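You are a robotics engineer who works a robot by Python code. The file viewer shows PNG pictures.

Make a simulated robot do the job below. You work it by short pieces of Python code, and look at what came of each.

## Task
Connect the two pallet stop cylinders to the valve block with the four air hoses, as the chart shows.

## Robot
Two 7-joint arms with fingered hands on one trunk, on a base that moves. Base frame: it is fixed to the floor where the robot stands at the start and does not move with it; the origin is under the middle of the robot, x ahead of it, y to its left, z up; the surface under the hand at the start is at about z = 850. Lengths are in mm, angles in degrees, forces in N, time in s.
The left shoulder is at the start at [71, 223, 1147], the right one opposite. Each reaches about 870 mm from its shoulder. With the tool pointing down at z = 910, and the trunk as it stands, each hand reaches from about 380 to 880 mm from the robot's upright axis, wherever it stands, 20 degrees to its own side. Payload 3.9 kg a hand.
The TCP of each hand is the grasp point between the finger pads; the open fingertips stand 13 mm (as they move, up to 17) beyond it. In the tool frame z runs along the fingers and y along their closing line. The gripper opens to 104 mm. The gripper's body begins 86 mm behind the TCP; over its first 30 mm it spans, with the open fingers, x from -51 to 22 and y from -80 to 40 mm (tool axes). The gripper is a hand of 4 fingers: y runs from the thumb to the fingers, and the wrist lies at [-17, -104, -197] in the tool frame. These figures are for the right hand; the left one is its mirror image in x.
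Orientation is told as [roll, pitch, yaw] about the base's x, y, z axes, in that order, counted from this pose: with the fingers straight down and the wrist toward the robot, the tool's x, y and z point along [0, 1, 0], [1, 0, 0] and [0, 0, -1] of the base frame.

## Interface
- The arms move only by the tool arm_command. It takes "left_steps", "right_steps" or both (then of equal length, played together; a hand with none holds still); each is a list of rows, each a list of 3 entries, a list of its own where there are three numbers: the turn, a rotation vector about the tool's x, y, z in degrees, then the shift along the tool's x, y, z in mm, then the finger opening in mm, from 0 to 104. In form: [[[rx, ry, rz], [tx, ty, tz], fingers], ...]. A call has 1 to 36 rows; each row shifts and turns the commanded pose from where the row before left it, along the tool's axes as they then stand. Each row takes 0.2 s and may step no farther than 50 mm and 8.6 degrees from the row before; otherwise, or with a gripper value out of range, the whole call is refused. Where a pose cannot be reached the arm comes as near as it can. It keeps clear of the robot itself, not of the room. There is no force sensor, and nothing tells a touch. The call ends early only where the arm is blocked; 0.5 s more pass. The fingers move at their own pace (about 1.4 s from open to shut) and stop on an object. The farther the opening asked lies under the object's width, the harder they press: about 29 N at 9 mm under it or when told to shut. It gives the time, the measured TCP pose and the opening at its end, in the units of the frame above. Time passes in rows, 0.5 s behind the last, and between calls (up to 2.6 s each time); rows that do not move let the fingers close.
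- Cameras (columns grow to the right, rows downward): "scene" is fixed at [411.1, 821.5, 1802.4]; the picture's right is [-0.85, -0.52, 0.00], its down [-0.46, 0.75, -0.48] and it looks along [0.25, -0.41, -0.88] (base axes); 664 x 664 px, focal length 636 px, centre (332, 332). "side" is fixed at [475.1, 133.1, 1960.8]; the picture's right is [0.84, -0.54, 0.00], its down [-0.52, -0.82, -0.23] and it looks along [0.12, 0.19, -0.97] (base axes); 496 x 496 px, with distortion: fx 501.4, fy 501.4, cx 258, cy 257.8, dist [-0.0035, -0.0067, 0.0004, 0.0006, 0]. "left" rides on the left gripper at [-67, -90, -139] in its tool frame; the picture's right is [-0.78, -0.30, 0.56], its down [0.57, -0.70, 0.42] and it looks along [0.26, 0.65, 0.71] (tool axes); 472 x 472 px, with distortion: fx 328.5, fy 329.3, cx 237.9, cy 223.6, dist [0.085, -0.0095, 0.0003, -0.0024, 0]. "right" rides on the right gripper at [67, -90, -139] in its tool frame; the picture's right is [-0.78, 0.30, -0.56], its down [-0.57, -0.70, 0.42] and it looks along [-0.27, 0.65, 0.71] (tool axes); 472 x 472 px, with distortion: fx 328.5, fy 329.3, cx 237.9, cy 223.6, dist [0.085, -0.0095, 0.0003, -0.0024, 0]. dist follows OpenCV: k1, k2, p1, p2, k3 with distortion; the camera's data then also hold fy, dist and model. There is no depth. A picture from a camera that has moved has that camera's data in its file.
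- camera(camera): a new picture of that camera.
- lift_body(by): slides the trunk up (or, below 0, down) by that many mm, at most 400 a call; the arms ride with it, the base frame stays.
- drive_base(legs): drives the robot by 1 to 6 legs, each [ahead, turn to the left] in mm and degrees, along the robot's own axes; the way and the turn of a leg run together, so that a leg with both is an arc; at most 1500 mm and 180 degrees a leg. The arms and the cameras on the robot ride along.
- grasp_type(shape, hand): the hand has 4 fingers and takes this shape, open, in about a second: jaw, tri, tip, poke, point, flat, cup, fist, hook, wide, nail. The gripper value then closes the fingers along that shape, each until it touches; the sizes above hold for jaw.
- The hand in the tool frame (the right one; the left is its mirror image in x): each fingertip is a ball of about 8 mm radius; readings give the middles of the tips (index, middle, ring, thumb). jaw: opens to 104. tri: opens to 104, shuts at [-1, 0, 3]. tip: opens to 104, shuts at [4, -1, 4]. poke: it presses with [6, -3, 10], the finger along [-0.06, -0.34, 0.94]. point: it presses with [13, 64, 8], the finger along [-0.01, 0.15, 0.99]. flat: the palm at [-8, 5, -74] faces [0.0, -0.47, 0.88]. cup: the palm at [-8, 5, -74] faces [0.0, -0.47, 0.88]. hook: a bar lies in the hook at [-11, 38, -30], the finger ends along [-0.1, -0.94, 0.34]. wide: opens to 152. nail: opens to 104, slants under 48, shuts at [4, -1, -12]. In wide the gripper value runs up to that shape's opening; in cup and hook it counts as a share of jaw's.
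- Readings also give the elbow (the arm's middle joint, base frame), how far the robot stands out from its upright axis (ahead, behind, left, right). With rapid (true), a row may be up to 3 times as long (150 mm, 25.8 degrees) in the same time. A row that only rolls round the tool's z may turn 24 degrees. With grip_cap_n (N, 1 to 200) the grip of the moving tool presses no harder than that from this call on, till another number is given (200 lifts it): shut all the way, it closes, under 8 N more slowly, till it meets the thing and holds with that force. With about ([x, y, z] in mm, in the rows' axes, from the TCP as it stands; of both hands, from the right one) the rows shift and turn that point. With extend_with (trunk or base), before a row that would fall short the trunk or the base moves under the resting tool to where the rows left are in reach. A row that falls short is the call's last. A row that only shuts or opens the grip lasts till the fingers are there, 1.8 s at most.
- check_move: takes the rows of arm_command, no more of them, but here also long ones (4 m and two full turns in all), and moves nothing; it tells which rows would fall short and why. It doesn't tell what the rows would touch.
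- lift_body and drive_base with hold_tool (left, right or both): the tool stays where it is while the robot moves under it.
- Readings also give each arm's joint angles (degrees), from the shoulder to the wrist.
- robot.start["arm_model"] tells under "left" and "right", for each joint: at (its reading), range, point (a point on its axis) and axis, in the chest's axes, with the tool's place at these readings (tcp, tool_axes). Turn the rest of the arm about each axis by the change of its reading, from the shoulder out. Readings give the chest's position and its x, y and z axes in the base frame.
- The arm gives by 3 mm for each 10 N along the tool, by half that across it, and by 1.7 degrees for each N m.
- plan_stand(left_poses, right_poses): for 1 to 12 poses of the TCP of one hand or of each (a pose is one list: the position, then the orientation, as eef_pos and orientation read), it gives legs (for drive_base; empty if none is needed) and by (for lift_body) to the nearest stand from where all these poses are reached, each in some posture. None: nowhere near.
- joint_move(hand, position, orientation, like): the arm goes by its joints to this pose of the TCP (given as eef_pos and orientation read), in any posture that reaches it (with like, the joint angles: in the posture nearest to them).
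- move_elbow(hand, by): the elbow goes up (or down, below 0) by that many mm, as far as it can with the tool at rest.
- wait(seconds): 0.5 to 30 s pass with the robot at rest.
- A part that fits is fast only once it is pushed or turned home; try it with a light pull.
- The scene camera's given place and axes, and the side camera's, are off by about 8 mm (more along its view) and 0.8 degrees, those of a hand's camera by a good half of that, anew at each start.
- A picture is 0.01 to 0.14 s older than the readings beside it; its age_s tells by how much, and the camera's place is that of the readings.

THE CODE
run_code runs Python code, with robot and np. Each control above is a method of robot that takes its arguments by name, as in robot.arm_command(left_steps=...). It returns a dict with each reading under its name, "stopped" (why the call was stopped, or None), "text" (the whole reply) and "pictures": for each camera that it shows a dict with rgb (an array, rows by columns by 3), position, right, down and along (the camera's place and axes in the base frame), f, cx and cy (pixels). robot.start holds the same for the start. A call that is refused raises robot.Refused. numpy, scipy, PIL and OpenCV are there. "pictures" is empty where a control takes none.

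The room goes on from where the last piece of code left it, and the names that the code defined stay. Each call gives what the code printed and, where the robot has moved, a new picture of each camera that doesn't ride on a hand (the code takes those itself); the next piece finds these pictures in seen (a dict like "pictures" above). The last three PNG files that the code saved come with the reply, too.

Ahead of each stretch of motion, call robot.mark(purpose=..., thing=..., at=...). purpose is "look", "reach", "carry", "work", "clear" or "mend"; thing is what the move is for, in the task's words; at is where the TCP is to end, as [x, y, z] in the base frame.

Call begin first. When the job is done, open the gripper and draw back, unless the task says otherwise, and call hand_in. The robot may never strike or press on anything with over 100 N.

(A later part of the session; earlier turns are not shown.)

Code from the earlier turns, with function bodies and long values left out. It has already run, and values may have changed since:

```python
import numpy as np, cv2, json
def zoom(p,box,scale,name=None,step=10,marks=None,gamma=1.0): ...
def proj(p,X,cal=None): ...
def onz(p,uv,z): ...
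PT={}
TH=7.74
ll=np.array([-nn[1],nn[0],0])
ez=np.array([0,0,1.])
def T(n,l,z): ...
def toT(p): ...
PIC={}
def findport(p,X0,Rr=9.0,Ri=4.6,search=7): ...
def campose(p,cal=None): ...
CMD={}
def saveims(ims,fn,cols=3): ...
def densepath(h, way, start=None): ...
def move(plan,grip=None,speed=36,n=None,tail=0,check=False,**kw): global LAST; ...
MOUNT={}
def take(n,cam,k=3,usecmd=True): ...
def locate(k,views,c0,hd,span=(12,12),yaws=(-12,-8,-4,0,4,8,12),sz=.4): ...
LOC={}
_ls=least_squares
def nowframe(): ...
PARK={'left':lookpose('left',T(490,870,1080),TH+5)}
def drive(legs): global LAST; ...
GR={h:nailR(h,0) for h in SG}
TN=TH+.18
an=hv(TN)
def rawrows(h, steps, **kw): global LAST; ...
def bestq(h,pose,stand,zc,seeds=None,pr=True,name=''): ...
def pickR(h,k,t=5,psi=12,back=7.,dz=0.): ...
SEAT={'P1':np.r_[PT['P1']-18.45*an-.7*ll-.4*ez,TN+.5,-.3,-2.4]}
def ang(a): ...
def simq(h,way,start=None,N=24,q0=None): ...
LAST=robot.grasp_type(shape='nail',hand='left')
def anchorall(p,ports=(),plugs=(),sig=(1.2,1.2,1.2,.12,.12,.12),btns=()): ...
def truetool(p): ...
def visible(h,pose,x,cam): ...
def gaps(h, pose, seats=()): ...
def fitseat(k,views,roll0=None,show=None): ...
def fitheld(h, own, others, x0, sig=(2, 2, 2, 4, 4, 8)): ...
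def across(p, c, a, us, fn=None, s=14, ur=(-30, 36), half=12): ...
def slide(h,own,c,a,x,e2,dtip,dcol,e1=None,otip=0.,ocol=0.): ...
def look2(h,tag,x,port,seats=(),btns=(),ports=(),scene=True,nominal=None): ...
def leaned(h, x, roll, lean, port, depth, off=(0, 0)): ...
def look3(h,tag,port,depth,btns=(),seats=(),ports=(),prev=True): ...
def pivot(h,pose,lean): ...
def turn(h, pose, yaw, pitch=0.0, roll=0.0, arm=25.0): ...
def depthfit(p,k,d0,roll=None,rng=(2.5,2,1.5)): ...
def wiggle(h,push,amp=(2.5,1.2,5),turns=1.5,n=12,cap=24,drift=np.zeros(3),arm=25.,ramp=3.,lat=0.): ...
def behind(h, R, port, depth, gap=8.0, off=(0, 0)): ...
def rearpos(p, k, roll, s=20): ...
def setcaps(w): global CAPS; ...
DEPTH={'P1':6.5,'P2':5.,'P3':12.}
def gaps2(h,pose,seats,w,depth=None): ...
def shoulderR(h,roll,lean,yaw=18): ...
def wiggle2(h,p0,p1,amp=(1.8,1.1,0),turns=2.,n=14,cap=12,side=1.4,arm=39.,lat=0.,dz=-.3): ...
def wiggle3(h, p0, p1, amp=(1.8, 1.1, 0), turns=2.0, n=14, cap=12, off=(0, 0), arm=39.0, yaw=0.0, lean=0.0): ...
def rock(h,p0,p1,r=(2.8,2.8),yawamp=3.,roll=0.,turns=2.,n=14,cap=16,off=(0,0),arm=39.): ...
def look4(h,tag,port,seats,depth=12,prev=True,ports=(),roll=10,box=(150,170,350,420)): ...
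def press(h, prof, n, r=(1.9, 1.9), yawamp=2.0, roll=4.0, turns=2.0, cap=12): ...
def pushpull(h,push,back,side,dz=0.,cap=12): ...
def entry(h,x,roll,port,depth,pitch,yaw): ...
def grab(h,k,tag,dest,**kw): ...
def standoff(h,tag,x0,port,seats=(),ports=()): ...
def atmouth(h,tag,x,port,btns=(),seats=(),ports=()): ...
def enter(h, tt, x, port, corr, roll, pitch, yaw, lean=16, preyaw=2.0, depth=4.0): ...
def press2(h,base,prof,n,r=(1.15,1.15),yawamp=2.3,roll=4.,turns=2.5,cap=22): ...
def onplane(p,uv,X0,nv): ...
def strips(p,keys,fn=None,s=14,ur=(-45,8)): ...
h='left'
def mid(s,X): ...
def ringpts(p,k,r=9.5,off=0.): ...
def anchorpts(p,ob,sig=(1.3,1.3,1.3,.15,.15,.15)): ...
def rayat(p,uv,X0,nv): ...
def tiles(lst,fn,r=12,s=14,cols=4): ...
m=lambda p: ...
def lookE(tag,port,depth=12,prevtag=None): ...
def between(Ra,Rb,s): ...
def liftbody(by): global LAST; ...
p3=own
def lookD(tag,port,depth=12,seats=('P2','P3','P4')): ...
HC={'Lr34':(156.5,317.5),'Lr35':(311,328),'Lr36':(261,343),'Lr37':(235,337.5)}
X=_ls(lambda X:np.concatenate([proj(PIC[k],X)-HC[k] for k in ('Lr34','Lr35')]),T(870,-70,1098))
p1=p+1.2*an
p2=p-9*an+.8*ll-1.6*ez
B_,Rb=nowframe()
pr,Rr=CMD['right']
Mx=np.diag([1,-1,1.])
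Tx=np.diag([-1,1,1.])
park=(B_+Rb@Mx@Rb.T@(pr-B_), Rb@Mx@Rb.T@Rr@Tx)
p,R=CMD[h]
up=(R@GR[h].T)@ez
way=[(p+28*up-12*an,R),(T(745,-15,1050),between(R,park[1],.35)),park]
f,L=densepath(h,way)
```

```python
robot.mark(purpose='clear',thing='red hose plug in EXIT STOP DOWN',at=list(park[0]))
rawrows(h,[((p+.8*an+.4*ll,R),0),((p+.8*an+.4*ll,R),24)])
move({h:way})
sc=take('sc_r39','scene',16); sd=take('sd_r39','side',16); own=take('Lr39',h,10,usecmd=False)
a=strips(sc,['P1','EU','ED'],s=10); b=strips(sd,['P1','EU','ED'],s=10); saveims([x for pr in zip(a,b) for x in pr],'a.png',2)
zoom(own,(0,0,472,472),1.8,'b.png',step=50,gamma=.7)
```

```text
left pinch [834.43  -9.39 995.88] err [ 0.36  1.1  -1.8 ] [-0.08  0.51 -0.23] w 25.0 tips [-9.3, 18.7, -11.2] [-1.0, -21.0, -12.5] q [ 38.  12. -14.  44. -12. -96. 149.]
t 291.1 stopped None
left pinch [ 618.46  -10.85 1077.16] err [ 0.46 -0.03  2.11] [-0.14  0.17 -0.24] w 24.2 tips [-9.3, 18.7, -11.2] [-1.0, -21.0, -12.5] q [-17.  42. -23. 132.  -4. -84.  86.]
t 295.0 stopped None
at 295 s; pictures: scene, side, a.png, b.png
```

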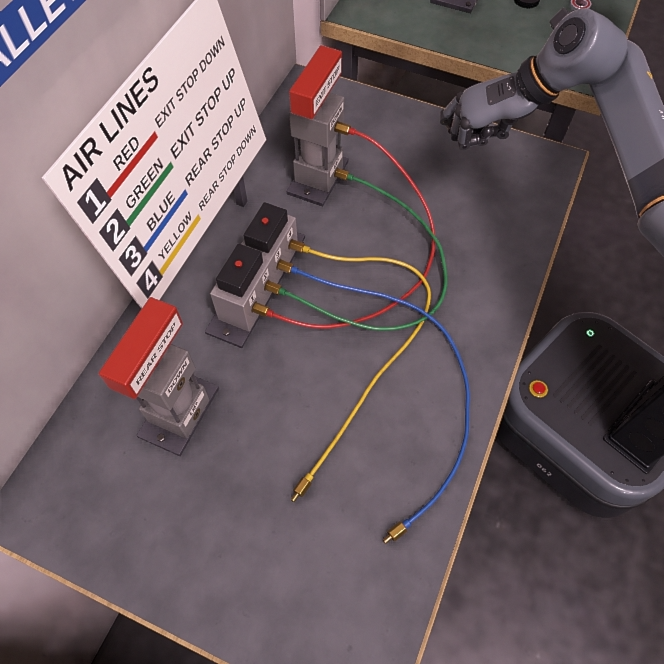

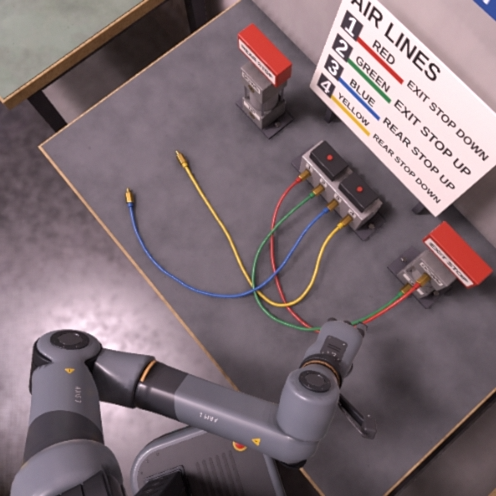

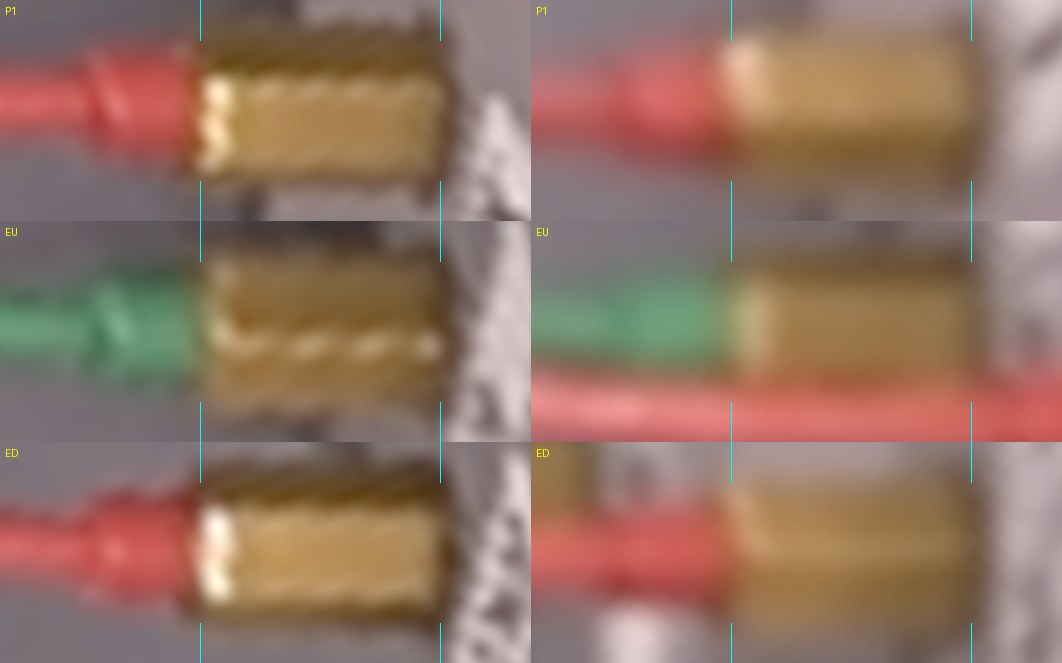

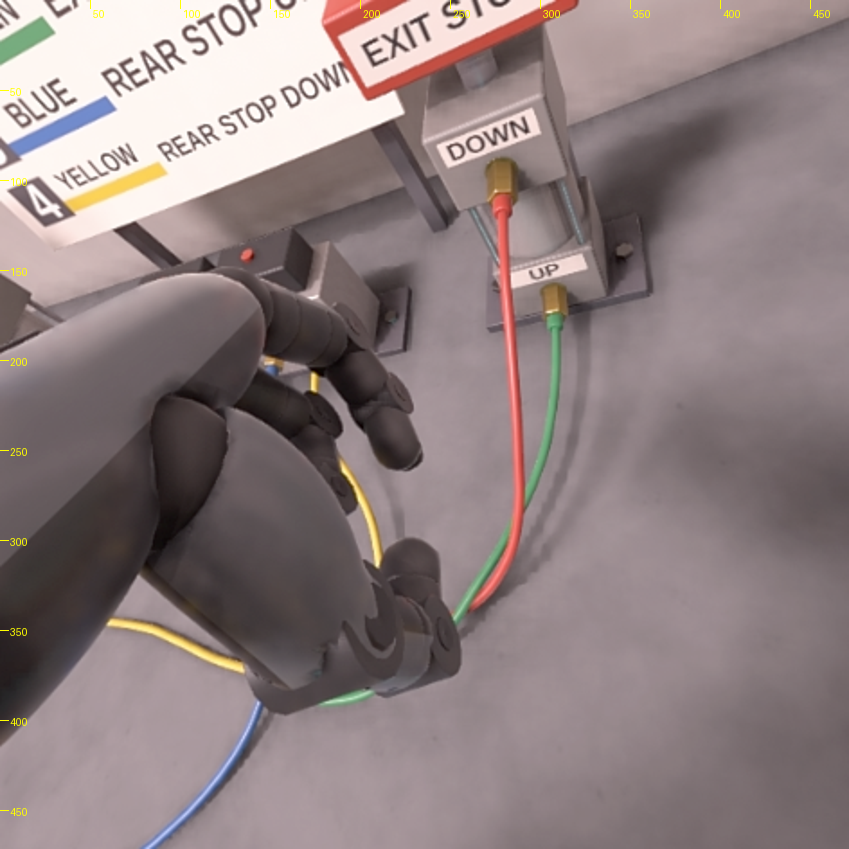

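```python
ims=[]
for k,uv,hd in (('bluL',(395,533),45),('yelL',(300,488),66)):
    c0=onz(sc,uv,858); print(k,toT(c0))
    ims+=locate(k,[sc,sd],c0,hd+TH,span=(8,8),yaws=(-16,-12,-8,-4,0,4,8,12,16),sz=.3)
saveims(ims,'a.png',2)
h='right'; xR=np.array([6.5,3.6,-2.5,16,0,-5.])
for st in ((120,630,20),(135,640,21),(135,600,20)):
    print(st)
    for nm,P_,zc in (('pickB',pickR(h,'bluL',back=8),1327),('pickY',pickR(h,'yelL',back=8),1327),('SO',entry(h,xR,-4,'RU',-36,14,1),1327),('E',entry(h,xR,-4,'RU',0,4,1),1327),('Ln',leaned(h,xR,-4,18,'RU',12),1327),('ED',entry(h,xR,-4,'RD',0,4,1),1437)):
        bestq(h,P_,st,zc,name='  '+nm)
```

```text
bluL [511.3  555.45 858.  ]
bluL [509.5  551.8  857.88] [61.96 -0.03  0.22] [0.13 0.15 0.26 0.56 0.3  0.87]
yelL [662.52 552.09 858.  ]
yelL [660.69 548.58 857.75] [80.4  -0.01 -0.14] [0.14 0.16 0.26 0.59 0.3  0.88]
(120, 630, 20)
  pickB [-27.  21. -39. 118. -37. -84. 101.] 26 elbow [ 173.  329. 1073.]
  pickY [ -7.  32. -31. 107. -12. -72.  84.] 37 elbow [ 301.  308. 1073.]
  SO [  30.    4.   -7.   54.  -25. -101.  141.] 14 elbow [ 429.  505. 1092.]
  E [ 56.  27. -74.  41.  54. -97. 156.] 16 elbow [ 531.  475. 1196.]
  Ln [ 40.  10. -19.  41. -13. -96. 148.] 19 elbow [ 473.  504. 1127.]
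  ED [ 49.   9. -15.  26.  -7. -99. 139.] 16 elbow [ 497.  530. 1273.]
(135, 640, 21)
  pickB [-35.  17. -36. 119. -42. -80.  98.] 25 elbow [ 154.  351. 1084.]
  pickY [-13.  26. -25. 109. -17. -70.  78.] 35 elbow [ 278.  334. 1064.]
  SO [  25.    4.   -6.   61.  -27. -103.  139.] 12 elbow [ 427.  506. 1078.]
  E [  42.    4.    4.   36.  -28. -100.  133.] 14 elbow [ 489.  542. 1133.]
  Ln [ 33.  10. -13.  50. -19. -98. 145.] 17 elbow [ 469.  503. 1105.]
  ED [  42.    4.    6.   37.  -29. -101.  132.] 14 elbow [ 488.  543. 1242.]
(135, 600, 20)
  pickB [-26.  18. -43. 116. -40. -87. 103.] 28 elbow [ 187.  317. 1067.]
  pickY [ -6.  29. -34. 107. -15. -75.  86.] 37 elbow [ 314.  294. 1065.]
  SO [  30.    2.  -10.   54.  -25. -103.  144.] 12 elbow [ 438.  485. 1091.]
  E [  49.    5.  -12.   27.  -11. -100.  141.] 15 elbow [ 503.  515. 1159.]
  Ln [ 40.   7. -19.  42. -14. -98. 150.] 17 elbow [ 480.  486. 1123.]
  ED [  49.    5.   -9.   28.  -14. -101.  140.] 14 elbow [ 502.  516. 1267.]
at 295 s; pictures: a.png
```

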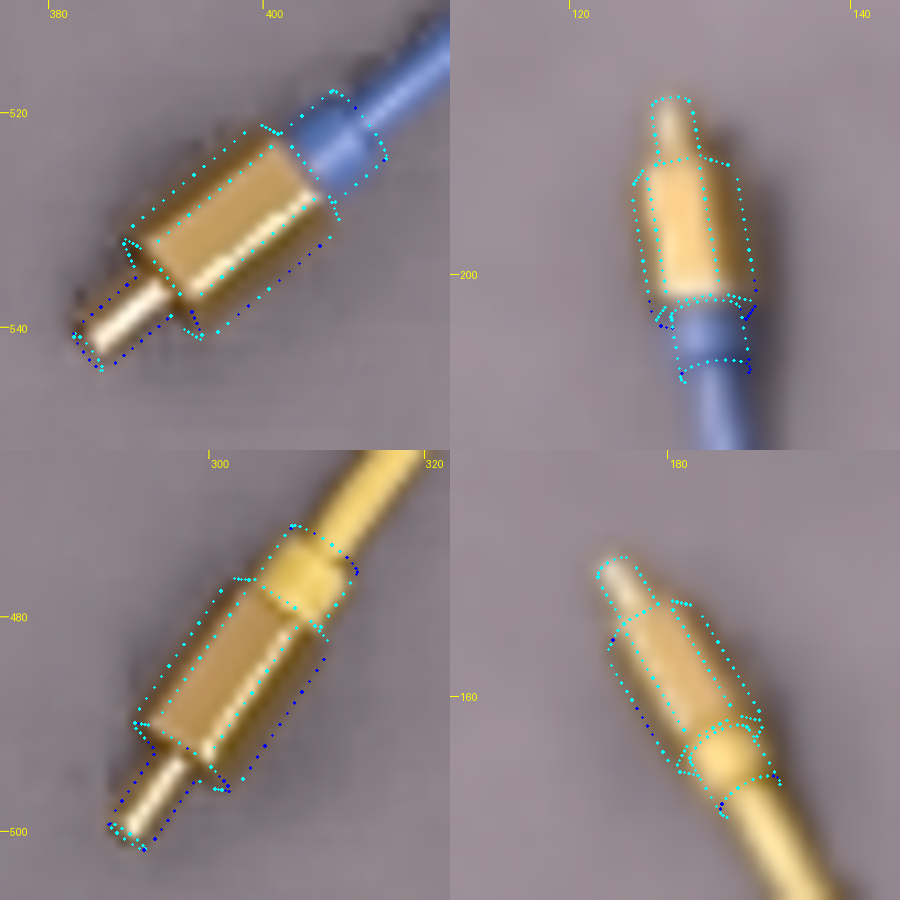

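```python
B_,Rb=nowframe(); n0,l0,_=toT(B_); hd0=LAST['robot x, y, heading'][2]-TH; print(n0,l0,hd0)
hov=pickR('right','bluL',dz=28,back=8)
robot.mark(purpose='reach',thing='blue hose free plug',at=list(hov[0]))
drive([[0,-90-hd0],[-(632-l0),0],[0,110.5]])
print(LAST['text'])
```

```text
118.23109532407261 -128.79653760280226 -21.54
[26.4, 631.2, 29.5] [111.17 621.89   0.  ] None
left pinch [ 394.77 1054.59 1076.66] err [0.76 4.04 1.61] [-0.41  0.08 -0.04] w 24.2 tips [-9.3, 18.7, -11.2] [-1.0, -21.0, -12.5] q [-16.  42. -23. 132.  -4. -84.  86.]
right pinch [ 612.87  510.1  1074.06] err [ 1.56  4.2  -0.99] [ 0.09 -0.11  0.04] w 28.1 tips [9.2, 20.8, -12.6] [0.0, -23.2, -12.8] q [-17.  41. -23. 132.  -5. -84.  86.]
t 306.5 stopped None
time_s: 306.5
left_eef_pos: [247.0, 1099.2, 1064.2]
left_orientation: [-7.8, 2.3, 75.9]
left_gripper_width: 24.2
left_shape: nail
left_fingertips: [[-9.3, 18.7, -11.2], [10.8, -2.8, -46.2], [30.1, -7.0, -54.2], [-1.0, -21.0, -12.5]]
left_joint angles: [-16.5, 42.3, -22.9, 132.1, -3.8, -84.5, 86.1]
left_elbow: [-162.3, 993.2, 1218.2]
right_eef_pos: [538.5, 585.6, 1061.6]
right_orientation: [7.9, 1.8, -16.9]
right_gripper_width: 28.1
right_shape: nail
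right_fingertips: [[9.2, 20.8, -12.6], [-11.5, -4.1, -45.7], [-29.8, -7.0, -53.3], [0.0, -23.2, -12.8]]
right_joint angles: [-17.0, 41.3, -23.2, 131.7, -5.4, -84.3, 86.0]
right_elbow: [237.3, 287.2, 1216.8]
trunk travel left (down, up): [-890.0, 50.0]
robot x, y, heading: [26.4, 631.2, 29.5]
stands out: [478.0, 235.0, 485.0, 481.0]
chest position: [26.1, 633.7, 1437.4]
chest axes: [[0.8685, 0.4957, 0.0], [-0.4957, 0.8685, -0.0001], [-0.0001, 0.0001, 1.0]]
at 307 s; pictures: scene, side
```

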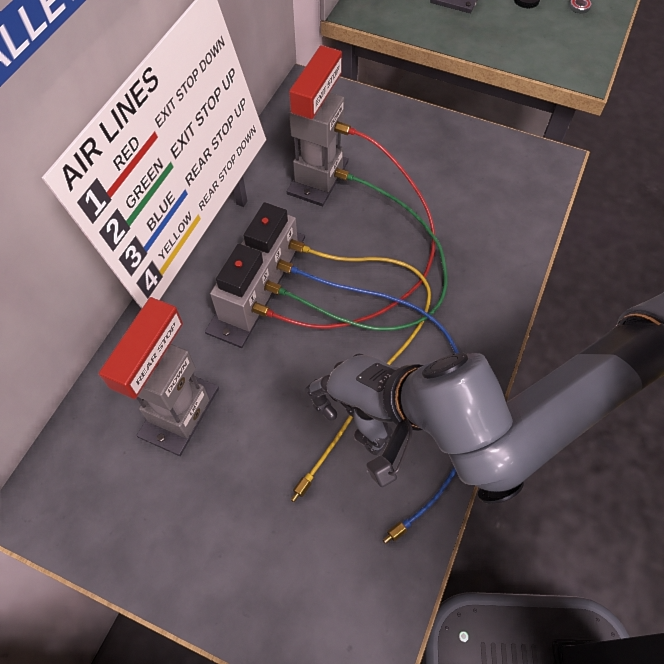

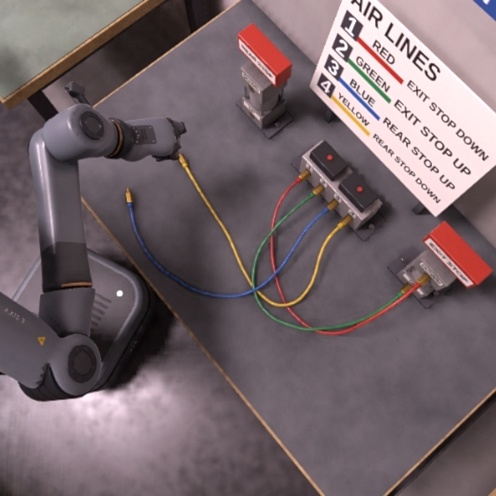

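```python
h='right'
own=take('Rb40',h,12,usecmd=False); anchorall(own,['RU','RD'],['P1','P2','yelL'],sig=(2,2,2,.2,.2,.2)); tt=truetool(own); print(toT(tt[0]-CMD[h][0]),toT(tt[0]-own['tool'][0]))
zoom(own,(0,0,472,472),2,'a.png',step=50,gamma=.7,marks=[proj(own,PT[k]) for k in ('RU','RD')])
st=(111,624.5,21.8)
for zc in (1327,1305):
    for nm,P_,z in (('pickB',pickR(h,'bluL',back=8),zc),('pickY',pickR(h,'yelL',back=8),zc),('SO',entry(h,xR,-4,'RU',-36,14,1),zc),('E',entry(h,xR,-4,'RU',0,4,1),zc),('Ln',leaned(h,xR,-4,18,'RU',12),zc)):
        bestq(h,P_,st,z,name='  %d '%zc+nm)
```

```text
anchor Rb40 [('RU', [-0.0, 0.1]), ('RD', [0.2, 0.1]), ('P1', [-0.7, -1.3]), ('P2', [-0.0, -0.7]), ('yelL', [-0.4, 0.4])] [ 1.39  0.49  1.24  0.12 -0.06 -0.22]
[ 1.72  1.97 -1.04] [ 0.47 -1.75 -0.47]
  1327 pickB [-27.  20. -38. 118. -36. -85. 101.] 26 elbow [ 174.  328. 1072.]
  1327 pickY [ -7.  32. -30. 106. -11. -72.  85.] 38 elbow [ 302.  307. 1074.]
  1327 SO [  31.    4.   -4.   52.  -26. -100.  140.] 14 elbow [ 428.  508. 1095.]
  1327 E [ 55.  26. -68.  37.  50. -97. 153.] 18 elbow [ 523.  485. 1191.]
  1327 Ln [ 41.  11. -18.  39. -12. -95. 149.] 20 elbow [ 473.  506. 1131.]
  1305 pickB [-28.  19. -37. 121. -37. -87.  98.] 23 elbow [ 167.  333. 1050.]
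  1305 pickY [ -9.  25. -24. 109. -14. -74.  76.] 35 elbow [ 280.  331. 1038.]
  1305 SO [  31.    4.   -2.   56.  -29. -103.  138.] 12 elbow [ 426.  510. 1072.]
  1305 E [ 50.   6.   4.  27. -25. -99. 134.] 16 elbow [ 491.  542. 1144.]
  1305 Ln [ 40.   7.  -5.  42. -25. -97. 143.] 17 elbow [ 463.  518. 1103.]
at 307 s; pictures: a.png
```

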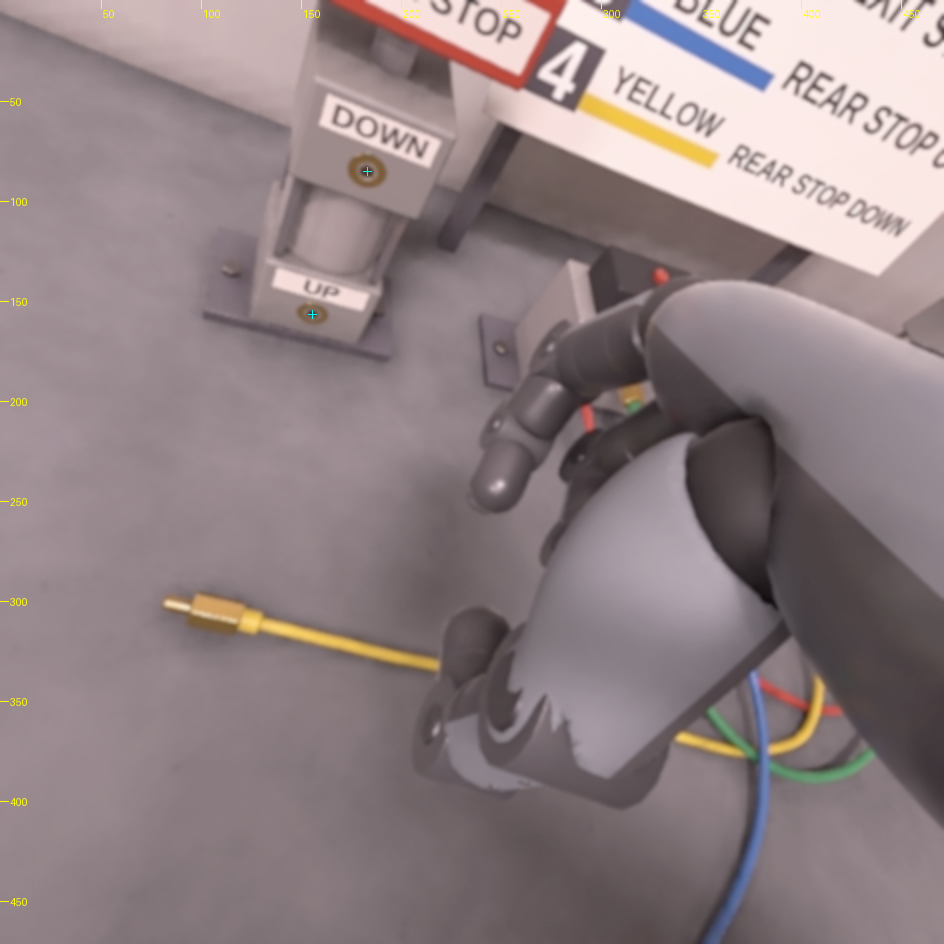

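```python
anchorall(own,['RU','RD'],['yelL'],sig=(2,2,2,.2,.2,.2)); tt=truetool(own); print(toT(tt[0]-own['tool'][0])); CMD[h]=tt
liftbody(-112)
p,R=CMD[h]; way=[(hov[0]+T(25,-8,32),between(R,hov[1],.8)),hov]; simq(h,way,N=9)
move({h:way},grip={h:26})
own=take('Rb41',h,10,usecmd=False); sc=take('sc_b41','scene',8)
zoom(own,(0,0,472,472),1.8,'b.png',step=50,gamma=.7)
```

```text
anchor Rb40 [('RU', [-0.1, -0.0]), ('RD', [0.0, 0.0]), ('yelL', [0.3, 0.1])] [ 0.91  0.29  0.31  0.02  0.   -0.08]
[-0.12 -1.04  0.06]
lifted -110.80000000000018
left pinch [ 395.94 1054.33  965.26] err [1.94 3.78 1.01] [-0.41  0.08 -0.04] w 24.2 tips [-9.3, 18.7, -11.2] [-1.0, -21.0, -12.5] q [-16.  42. -23. 132.  -4. -84.  86.]
right pinch [613.85 509.16 963.56] err [ 1.41  0.58 -0.18] [ 0.15 -0.   -0.08] w 28.1 tips [9.2, 20.8, -12.6] [0.0, -23.2, -12.8] q [-17.  41. -23. 132.  -6. -84.  86.]
t 308.4 stopped None
  0.33 [-19.  36. -31. 132. -16. -91.  93.] 0.0 elbow [ 249.  271. 1092.] tcp [569. 521. 934.]
  0.67 [-22.  31. -37. 129. -25. -93.  99.] 0.0 elbow [ 225.  287. 1082.] tcp [533. 533. 909.]
  1.00 [-24.  27. -41. 124. -31. -92. 105.] 0.0 elbow [ 204.  302. 1077.] tcp [504. 542. 874.]
right pinch [505.91 545.26 886.12] err [ 0.22  0.51 -0.39] [-0.04 -0.26  0.05] w 26.8 tips [8.7, 21.2, -11.5] [0.6, -22.0, -12.9] q [-22.  30. -43. 124. -30. -93. 107.]
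t 310.1 stopped None
at 310 s; pictures: scene, side, b.png
```

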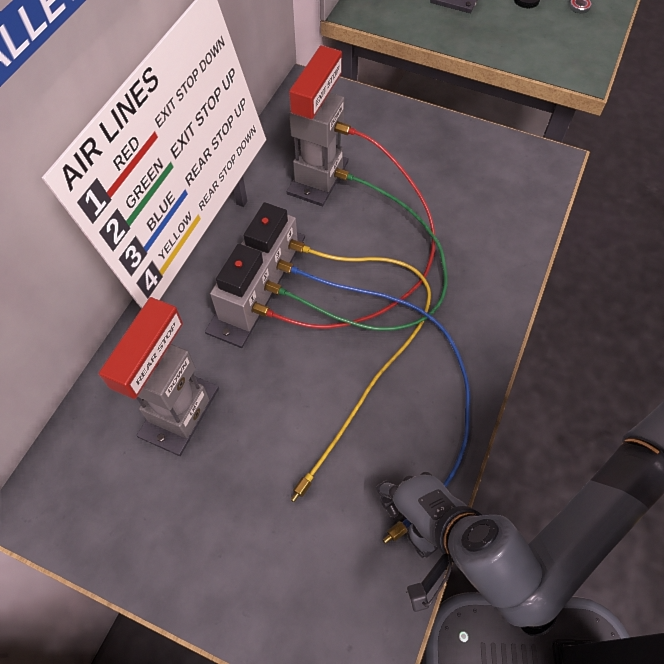

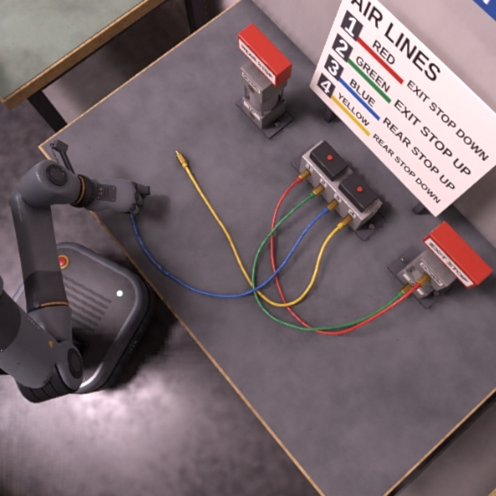

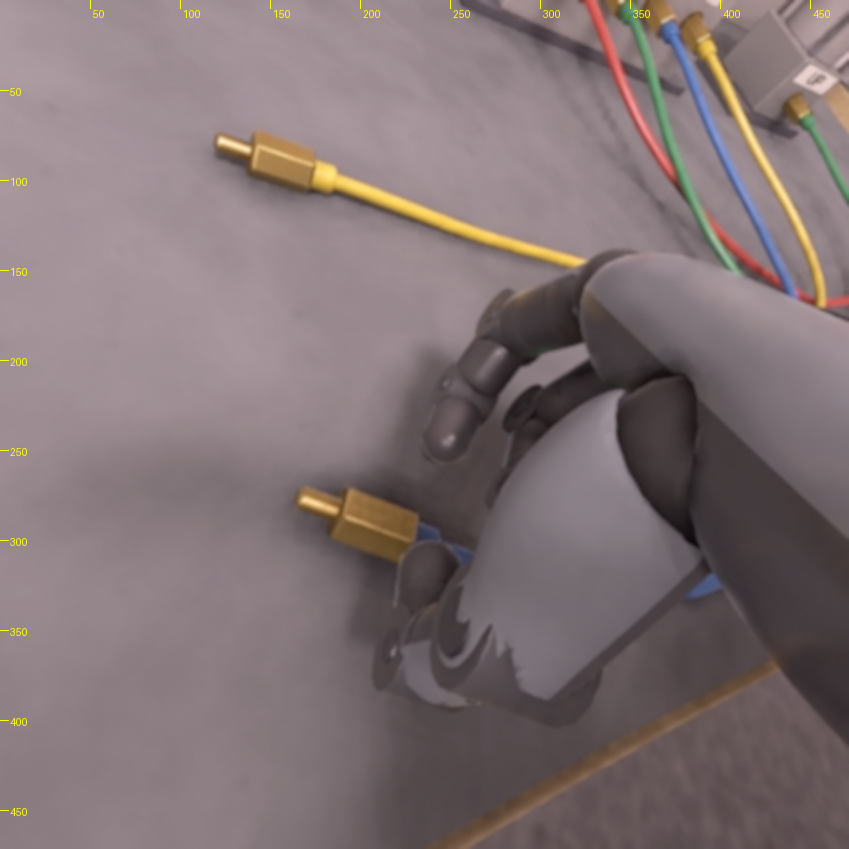

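```python
anchorall(own,(),['bluL','yelL'],sig=(1.2,1.2,1.2,.12,.12,.12))
im=locate('bluL',[own,PIC['sc_r39'],PIC['sd_r39']],LOC['bluL'][:3],LOC['bluL'][3],span=(3,3),yaws=(-2,0,2),sz=.1)
anchorall(own,(),['bluL','yelL'],sig=(1.2,1.2,1.2,.12,.12,.12))
tt=truetool(own); print(toT(tt[0]-CMD[h][0]), toT(tt[0]-own['tool'][0]))
zoom(take('Lb41','left',3,usecmd=False),(0,0,472,472),1.2,'b.png',step=50,gamma=.7)
if np.linalg.norm(tt[0]-own['tool'][0])<3:
    CMD[h]=tt
    robot.mark(purpose='reach',thing='blue hose free plug',at=list(pickR(h,'bluL',back=8)[0]))
    xb=grab(h,'bluL','b4',('blue hose plug to REAR STOP UP',entry(h,xR,-4,'RU',-36,14,1)[0]),back=8)
```

```text
anchor Rb41 [('bluL', [-0.4, 0.1]), ('yelL', [0.5, -0.0])] [ 0.22  0.81  0.19 -0.04  0.04  0.07]
bluL [509.37 551.75 858.12] [60.89 -0.2  -1.11] [0.07 0.08 0.09 0.27 0.28 0.64]
anchor Rb41 [('bluL', [-0.3, 0.1]), ('yelL', [0.4, 0.0])] [ 0.29  0.65  0.42 -0.04  0.04  0.05]
[-1.09  0.25 -0.61] [-0.64 -0.5  -0.47]
right pinch [507.24 544.97 858.03] err [ 1.73  0.3  -0.49] [ 0.37  0.19 -0.08] w 26.8 tips [8.7, 21.2, -11.5] [0.6, -22.0, -12.9] q [-22.  29. -43. 119. -29. -90. 110.]
t 311.6 stopped None
right pinch [507.2  544.67 858.13] err [ 1.69  0.   -0.39] [ 0.37  0.19 -0.08] w 14.0 tips [7.7, 11.8, -11.3] [1.0, -17.3, -13.3] q [-22.  29. -43. 119. -29. -90. 110.]
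t 312.9 stopped None
Rb41 plug [ 6.27  0.41 -3.36 12.48 -8.77 -9.78] sd [0.23 0.42 0.62 0.46 0.74 0.76] tip [30.39  5.75 -7.17]
   fingertips [[3.7, -12.8, -0.7], [-3.0, 16.3, 1.3]] w 14.0
right pinch [506.72 545.01 881.54] err [ 1.23  0.37 -0.99] [ 0.54  0.08 -0.08] w 11.4 tips [8.4, 11.2, -11.6] [-0.6, -16.3, -12.3] q [-22.  29. -42. 123. -29. -93. 108.]
t 313.9 stopped None
Rb42 plug [  5.75   1.82  -4.57  16.78  -3.77 -18.38] sd [0.23 0.41 0.61 0.49 0.77 0.96] tip [29.63  9.02 -6.21]
   fingertips [[4.4, -12.2, -0.4], [-4.6, 15.3, 0.3]] w 11.4
at 314 s; pictures: scene, side, b.png, a.png
```

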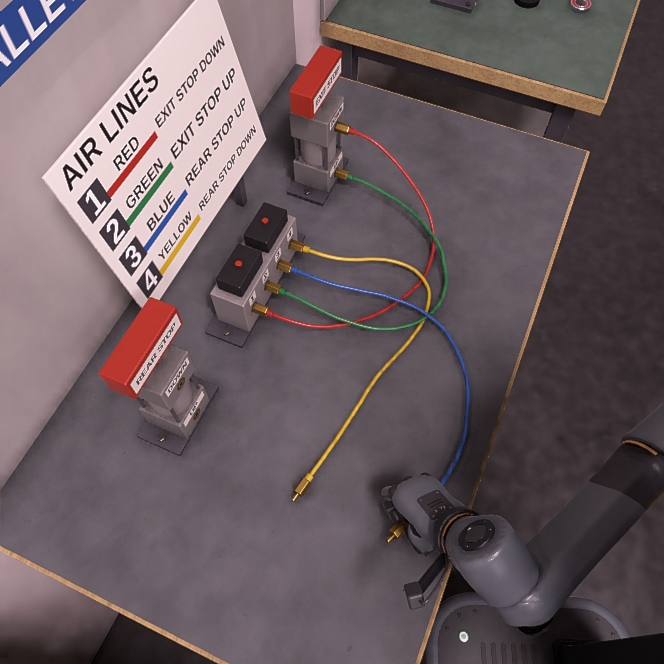

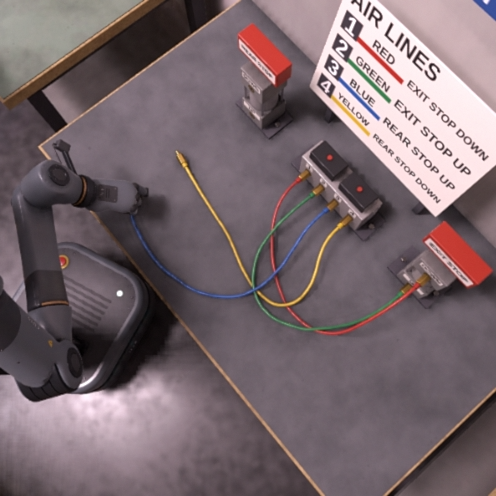

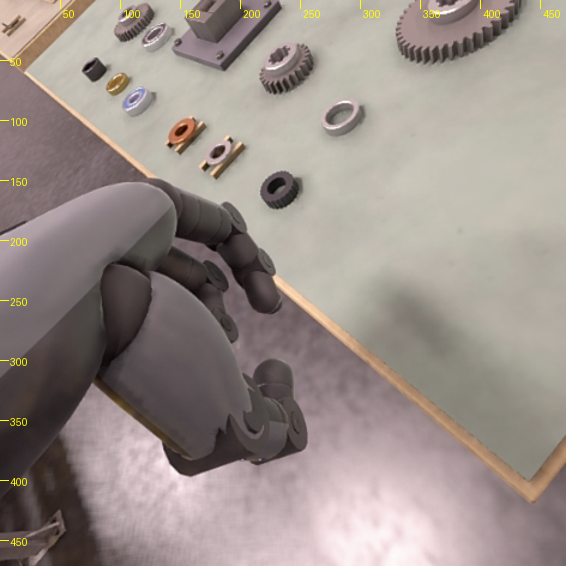

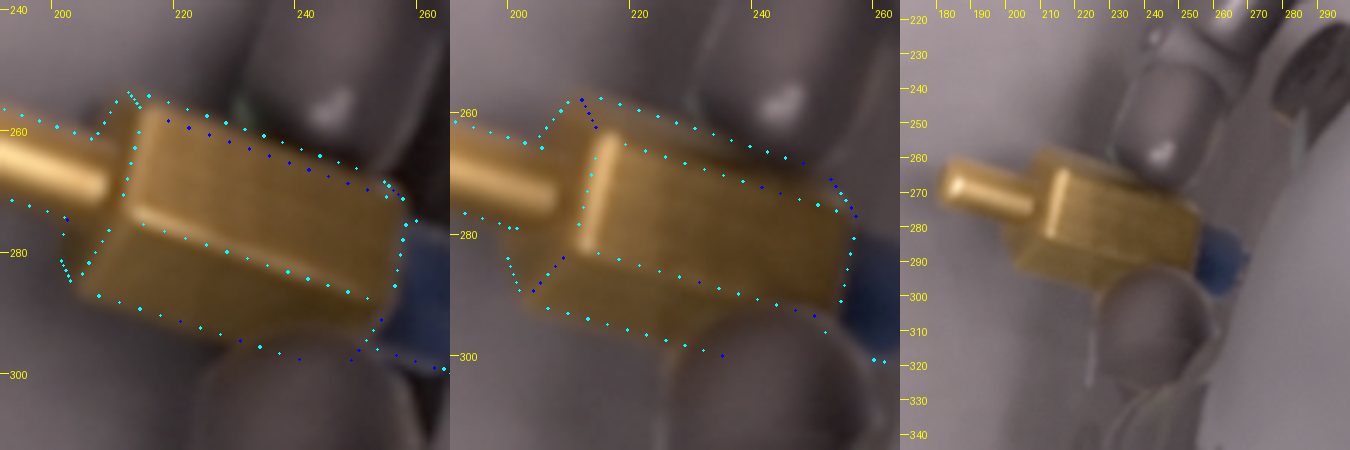

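```python
xb0=np.array([6.3,3.0,-2.8,16.,-1,-18.]); csc=campose(sc)[0]; csd=campose(PIC['sd_r39'])[0]; print(toT(csc),toT(csd))
for roll in (-8,0,8):
    for pt in (14,20):
        S_=entry(h,xb0,roll,'RU',-36,pt,1); print(roll,pt,'side',np.array(visible(h,S_,xb0,csd)),'scene',np.array(visible(h,S_,xb0,csc)),toT(S_[0]+S_[1]@MOUNT[h][0]).round(0))
    S_=entry(h,xb0,roll,'RU',-3,5,1); print(roll,'mouth side',np.array(visible(h,S_,xb0,csd)),'scene',np.array(visible(h,S_,xb0,csc)),gaps2(h,S_,[],9))
p,R=CMD[h]
SO=entry(h,xb0,-4,'RU',-36,16,1); SO=(SO[0]+16*ez,SO[1])
way=[(T(555,556,905),between(R,SO[1],.3)),(T(645,545,922),between(R,SO[1],.7)),(SO[0]-50*an+6*ll+16*ez,between(R,SO[1],.95)),SO]; simq(h,way)
```

```text
[ 519.89  757.52 1791.6 ] [ 487.16   63.89 1954.58]
-8 14 side [14.6  8.9  2.3 -5.  -3.7] scene [  3.3  -2.   -8.  -15.1 -10.5] [ 835.  602. 1012.]
-8 20 side [20.7 15.   8.4  0.8 -1.8] scene [ 12.9   9.1   2.9  -4.2 -13.1] [ 821.  602. 1013.]
-8 mouth side [ 3.2 -2.1 -8.6 -4.9 -8.3] scene [-17.  -14.1  -8.5 -11.7 -16.3] {'Rlo': (11.6, 7), 'chart': 47.7}
0 14 side [14.   8.4  1.8 -5.7 -3.6] scene [ -4.7  -7.2 -11.  -17.1 -16. ] [ 833.  585. 1022.]
0 20 side [20.8 15.1  8.5  1.  -2.2] scene [  6.9   2.4  -2.7  -5.  -13.3] [ 818.  585. 1023.]
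0 mouth side [ 1.5 -4.  -9.3 -3.4 -7.1] scene [-12.1 -10.9 -15.6 -20.4  -8.7] {'Rlo': (10.7, 7), 'chart': 50.8}
8 14 side [10.7  5.9  1.  -5.9 -3.7] scene [-22.4 -25.6 -29.6 -33.8 -26.3] [ 831.  566. 1030.]
8 20 side [18.3 13.2  7.5  1.4 -3.1] scene [ -5.1  -9.2 -14.2 -20.1 -33.8] [ 816.  566. 1031.]
8 mouth side [-0.8 -5.5 -8.  -1.2 -4.8] scene [-29.6 -25.4 -20.1 -13.8   1.6] {'Rlo': (12.0, 7), 'Rhi': (10.4, 10), 'Rrods': (14.3, 7), 'chart': 53.0}
  0.12 [ -18.   21.  -40.  121.  -32. -101.  109.] 0.0 elbow [ 222.  338. 1056.] tcp [529. 553. 892.]
  0.25 [ -14.   13.  -35.  116.  -35. -105.  111.] 0.0 elbow [ 233.  379. 1043.] tcp [558. 556. 906.]
  0.38 [  -8.    6.  -28.  110.  -38. -108.  114.] 0.0 elbow [ 250.  419. 1036.] tcp [592. 552. 915.]
  0.50 [  -2.    1.  -21.  102.  -40. -110.  118.] 0.0 elbow [ 276.  456. 1036.] tcp [629. 547. 921.]
  0.62 [   6.   -3.  -13.   93.  -41. -109.  122.] 0.0 elbow [ 306.  484. 1041.] tcp [667. 541. 919.]
  0.75 [  13.   -4.   -6.   82.  -41. -107.  128.] 0.0 elbow [ 338.  502. 1051.] tcp [705. 529. 906.]
  0.88 [  21.   -3.   -0.   70.  -39. -103.  133.] 0.0 elbow [ 375.  514. 1066.] tcp [744. 521. 892.]
  1.00 [ 30.  -1.   4.  57. -37. -99. 137.] 0.0 elbow [ 413.  522. 1087.] tcp [784. 517. 879.]
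at 314 s; pictures: none, as the robot has not moved
```

```python
SO=entry(h,xb0,-7,'RU',-36,19,1); SO=(SO[0]+20*ez,SO[1])
way=[(T(555,556,903),between(R,SO[1],.3)),(T(645,545,918),between(R,SO[1],.7)),(SO[0]-50*an+6*ll+14*ez,between(R,SO[1],.95)),SO]
robot.mark(purpose='carry',thing='blue hose plug to REAR STOP UP',at=list(SO[0]))
move({h:way},grip_cap_n=11)
own,c,a,xb,e1,e2=standoff(h,'b43',xb0,'RU',seats=['P1','P2'],ports=['RD'])
```

```text
right pinch [787.02 515.06 891.72] err [ 2.45 -2.29 -2.77] [ 0.17  0.43 -0.13] w 10.1 tips [8.4, 10.0, -11.6] [-1.0, -15.5, -14.3] q [  29.    7.  -10.   57.  -26. -102.  146.]
t 316.8 stopped None
anchor Rb43 [('P1', [0.1, 0.1]), ('P2', [0.2, -0.2])] [ 1.18 -0.5  -0.17  0.05  0.08  0.05]
true-cmd [ 0.83 -1.79 -2.16] true-read [-1.21 -0.45  0.85] tips [[4.4, -11.0, -0.4], [-5.0, 14.5, 2.3]]
[  6.76   3.4   -2.72  22.66   2.62 -14.59] tip [-35.13   1.24  18.89] (8.3, 21.2)
across Rb43 dir [-0.08 -0.85  0.52] [(17, -0.2, 6.6), (19, -0.27, 6.5), (21, -0.31, 5.6), (23, -0.26, 6.2)]
across sc_b43 dir [ 0.04 -0.96  0.27] [(17, -0.07, 8.0), (19, -0.24, 7.5), (21, 0.02, 6.5), (23, -0.16, 7.5)]
at 317 s; pictures: scene, side, a.png, b.png
```

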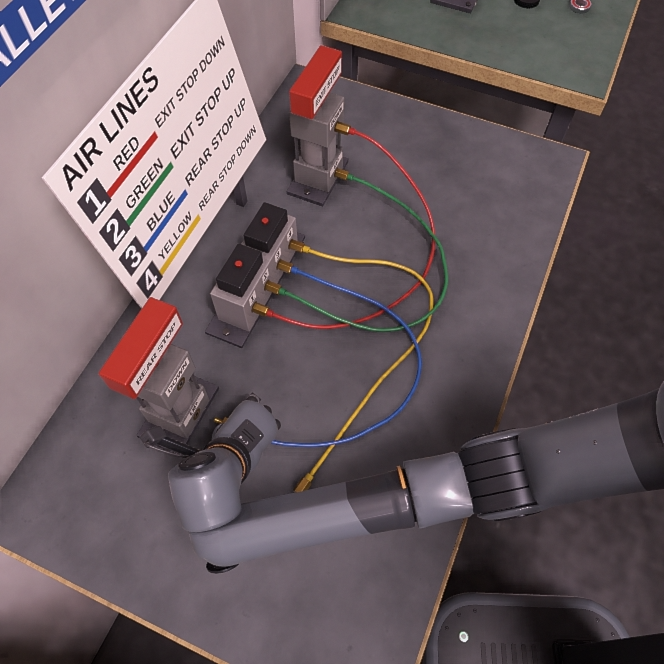

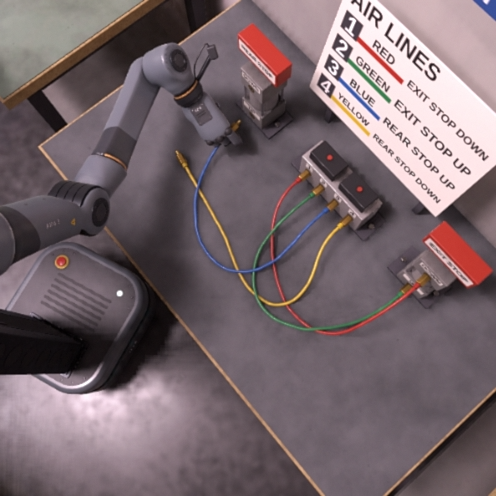

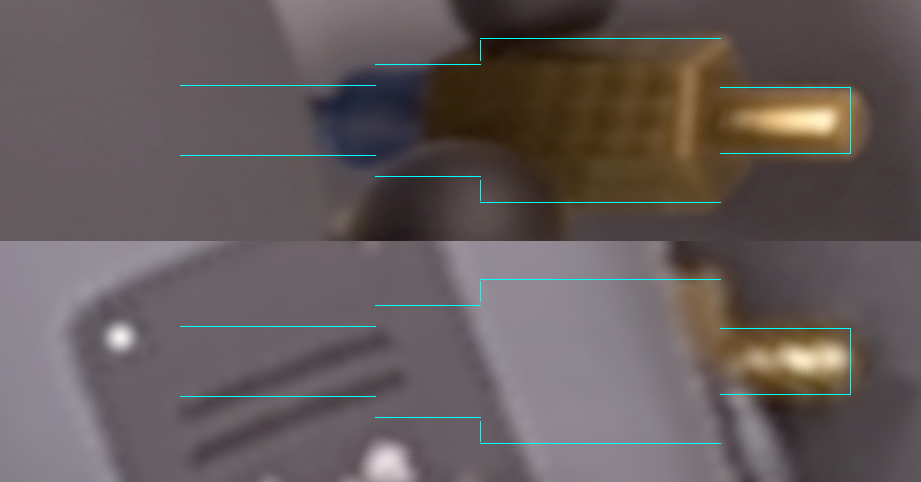

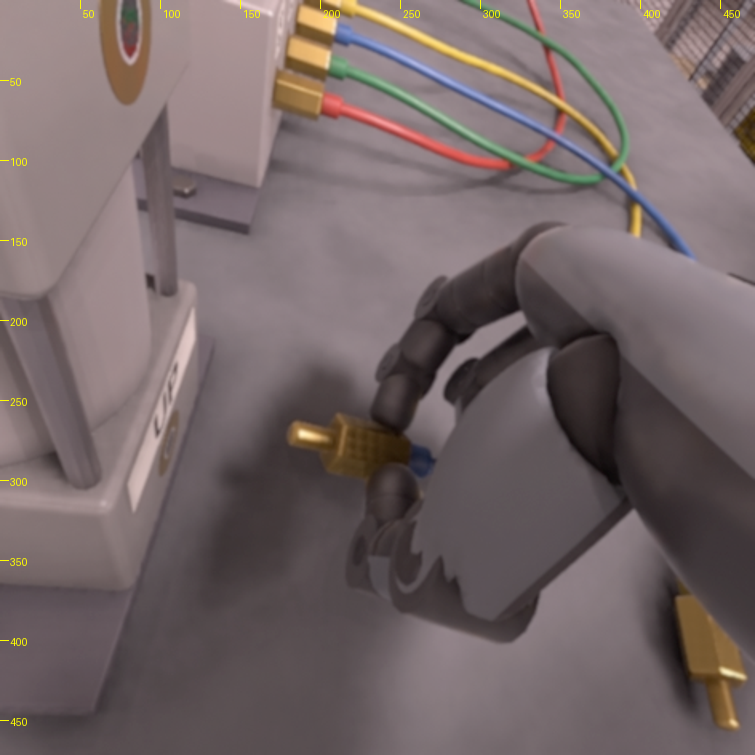

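```python
own=take('Rb43',h,14,usecmd=False); anchorall(own,['RU'],['P1','P2'],sig=(1.3,1.3,1.3,.15,.15,.15))
sc=take('sc_b43','scene',16); sd=take('sd_b43','side',16)
print(findport(own,PT['RU'],10,5,5)[:2],proj(own,PT['RU']),proj(own,PT['RD']))
a1=np.array(zoom(own,(80,245,130,305),10,None,step=5,gamma=.8,marks=ringpts(own,'RU',10))); a2=np.array(zoom(own,(45,0,120,90),10*2/3,None,step=10,gamma=.8,marks=ringpts(own,'RD',10)))
uv=proj(sc,PT['RU']); a3=np.array(zoom(sc,(int(uv[0])-15,int(uv[1])-40,int(uv[0])+35,int(uv[1])+20),10,None,gamma=.7,marks=[uv,proj(sc,PT['RD'])]))
uv=proj(sd,PT['RU']); a4=np.array(zoom(sd,(int(uv[0])-30,int(uv[1])-30,int(uv[0])+20,int(uv[1])+30),10,None,gamma=.7,marks=[uv,proj(sd,PT['RD'])]))
saveims([a1,a2,a3,a4],'a.png',4)
```

```text
anchor Rb43 [('RU', [-0.0, -0.0]), ('P1', [0.1, 1.1]), ('P2', [0.4, -0.9])] [ 0.4  -0.42  0.21 -0.01  0.11  0.14]
(array([105.35, 276.25]), np.float32(0.82443774)) [105.35 276.24] [79.6  13.12]
at 317 s; pictures: a.png
```

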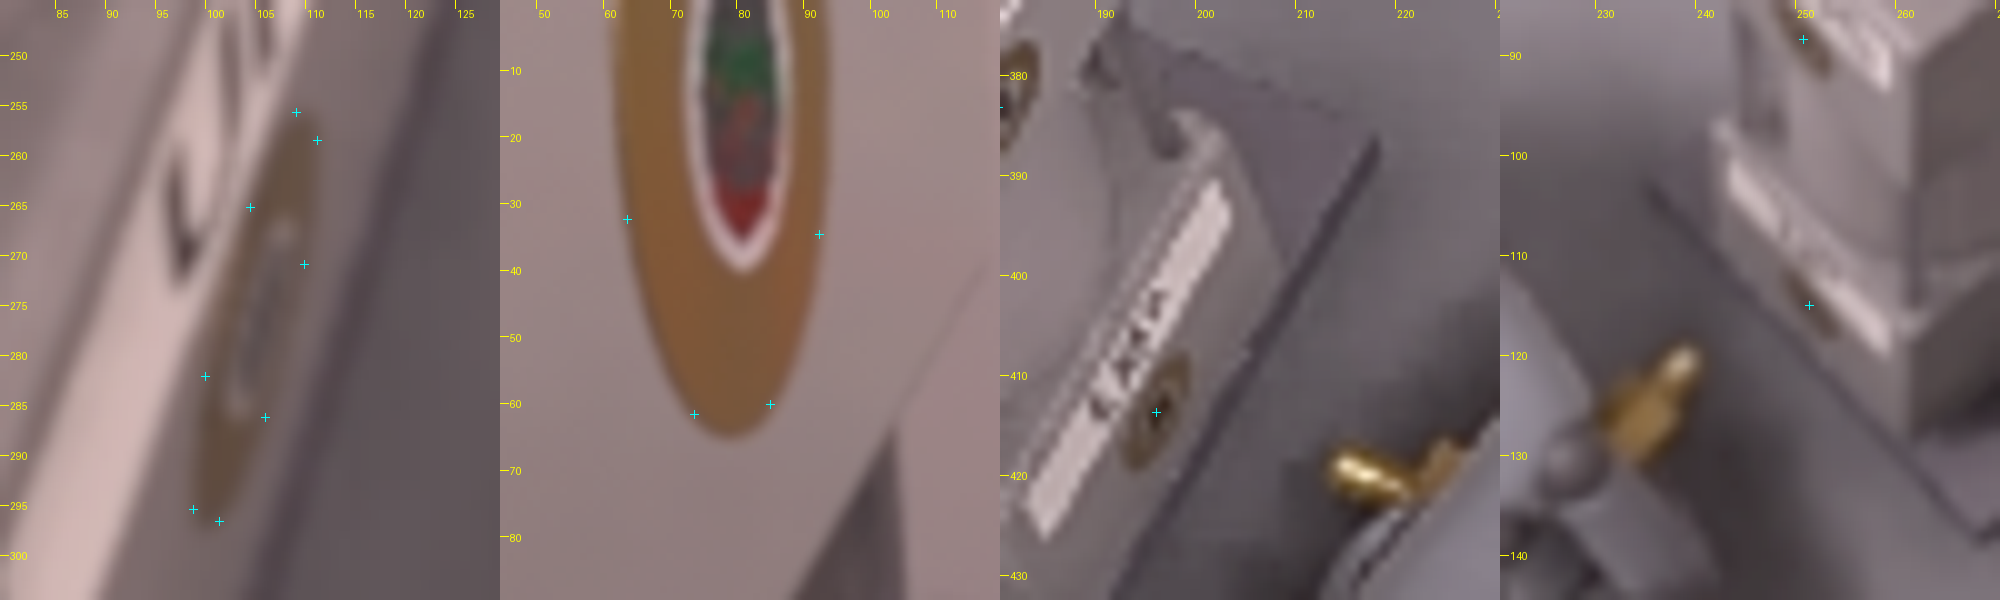

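```python
tt=truetool(own); print('true-cmd',toT(tt[0]-CMD[h][0]),'true-read',toT(tt[0]-own['tool'][0]))
c,a,xb,ims=fitheld(h,own,[sc,sd],xb,sig=(1.2,1.2,1.2,3,3,8)); print(xb,'tip',toT(c+25*a-PT['RU']),ang(a))
i1,e1,o1=across(own,c,a,(17,19,21,23),s=10,ur=(-80,32)); i2,e2,o2=across(sc,c,a,(17,19,21,23),s=10,ur=(-80,32)); i3,e3,o3=across(sd,c,a,(4,6,8,17,19,21,23),s=10,ur=(-80,32)); saveims([i1,i2,i3],'a.png',1)
saveims(ims,'b.png',3)
tiles([(own,(72,316)),(own,(78,367)),(own,(58,445)),(own,(27,186))],'c.png',r=16,s=13)
```

```text
true-cmd [ 1.44 -1.79 -2.76] true-read [-0.59 -0.46  0.25]
[  6.69   3.85  -1.99  21.95   1.79 -12.91] tip [-34.54   1.36  18.68] (7.3, 20.5)
across Rb43 dir [-0.09 -0.85  0.52] [(17, -0.2, 6.5), (19, -0.27, 6.4), (21, -0.37, 5.7), (23, -0.31, 6.1)]
across sc_b43 dir [ 0.03 -0.96  0.27] [(17, -0.01, 8.5), (19, 0.03, 7.0), (21, 0.1, 7.0), (23, 0.13, 7.5)]
across sd_b43 dir [-0.24  0.92  0.32] [(4, 2.27, 5.2), (6, 1.36, 7.7), (8, 0.9, 8.6), (17, -1.31, 9.8), (19, -1.29, 9.7), (21, -1.21, 9.5), (23, -0.88, 10.7)]
at 317 s; pictures: a.png, b.png, c.png
```

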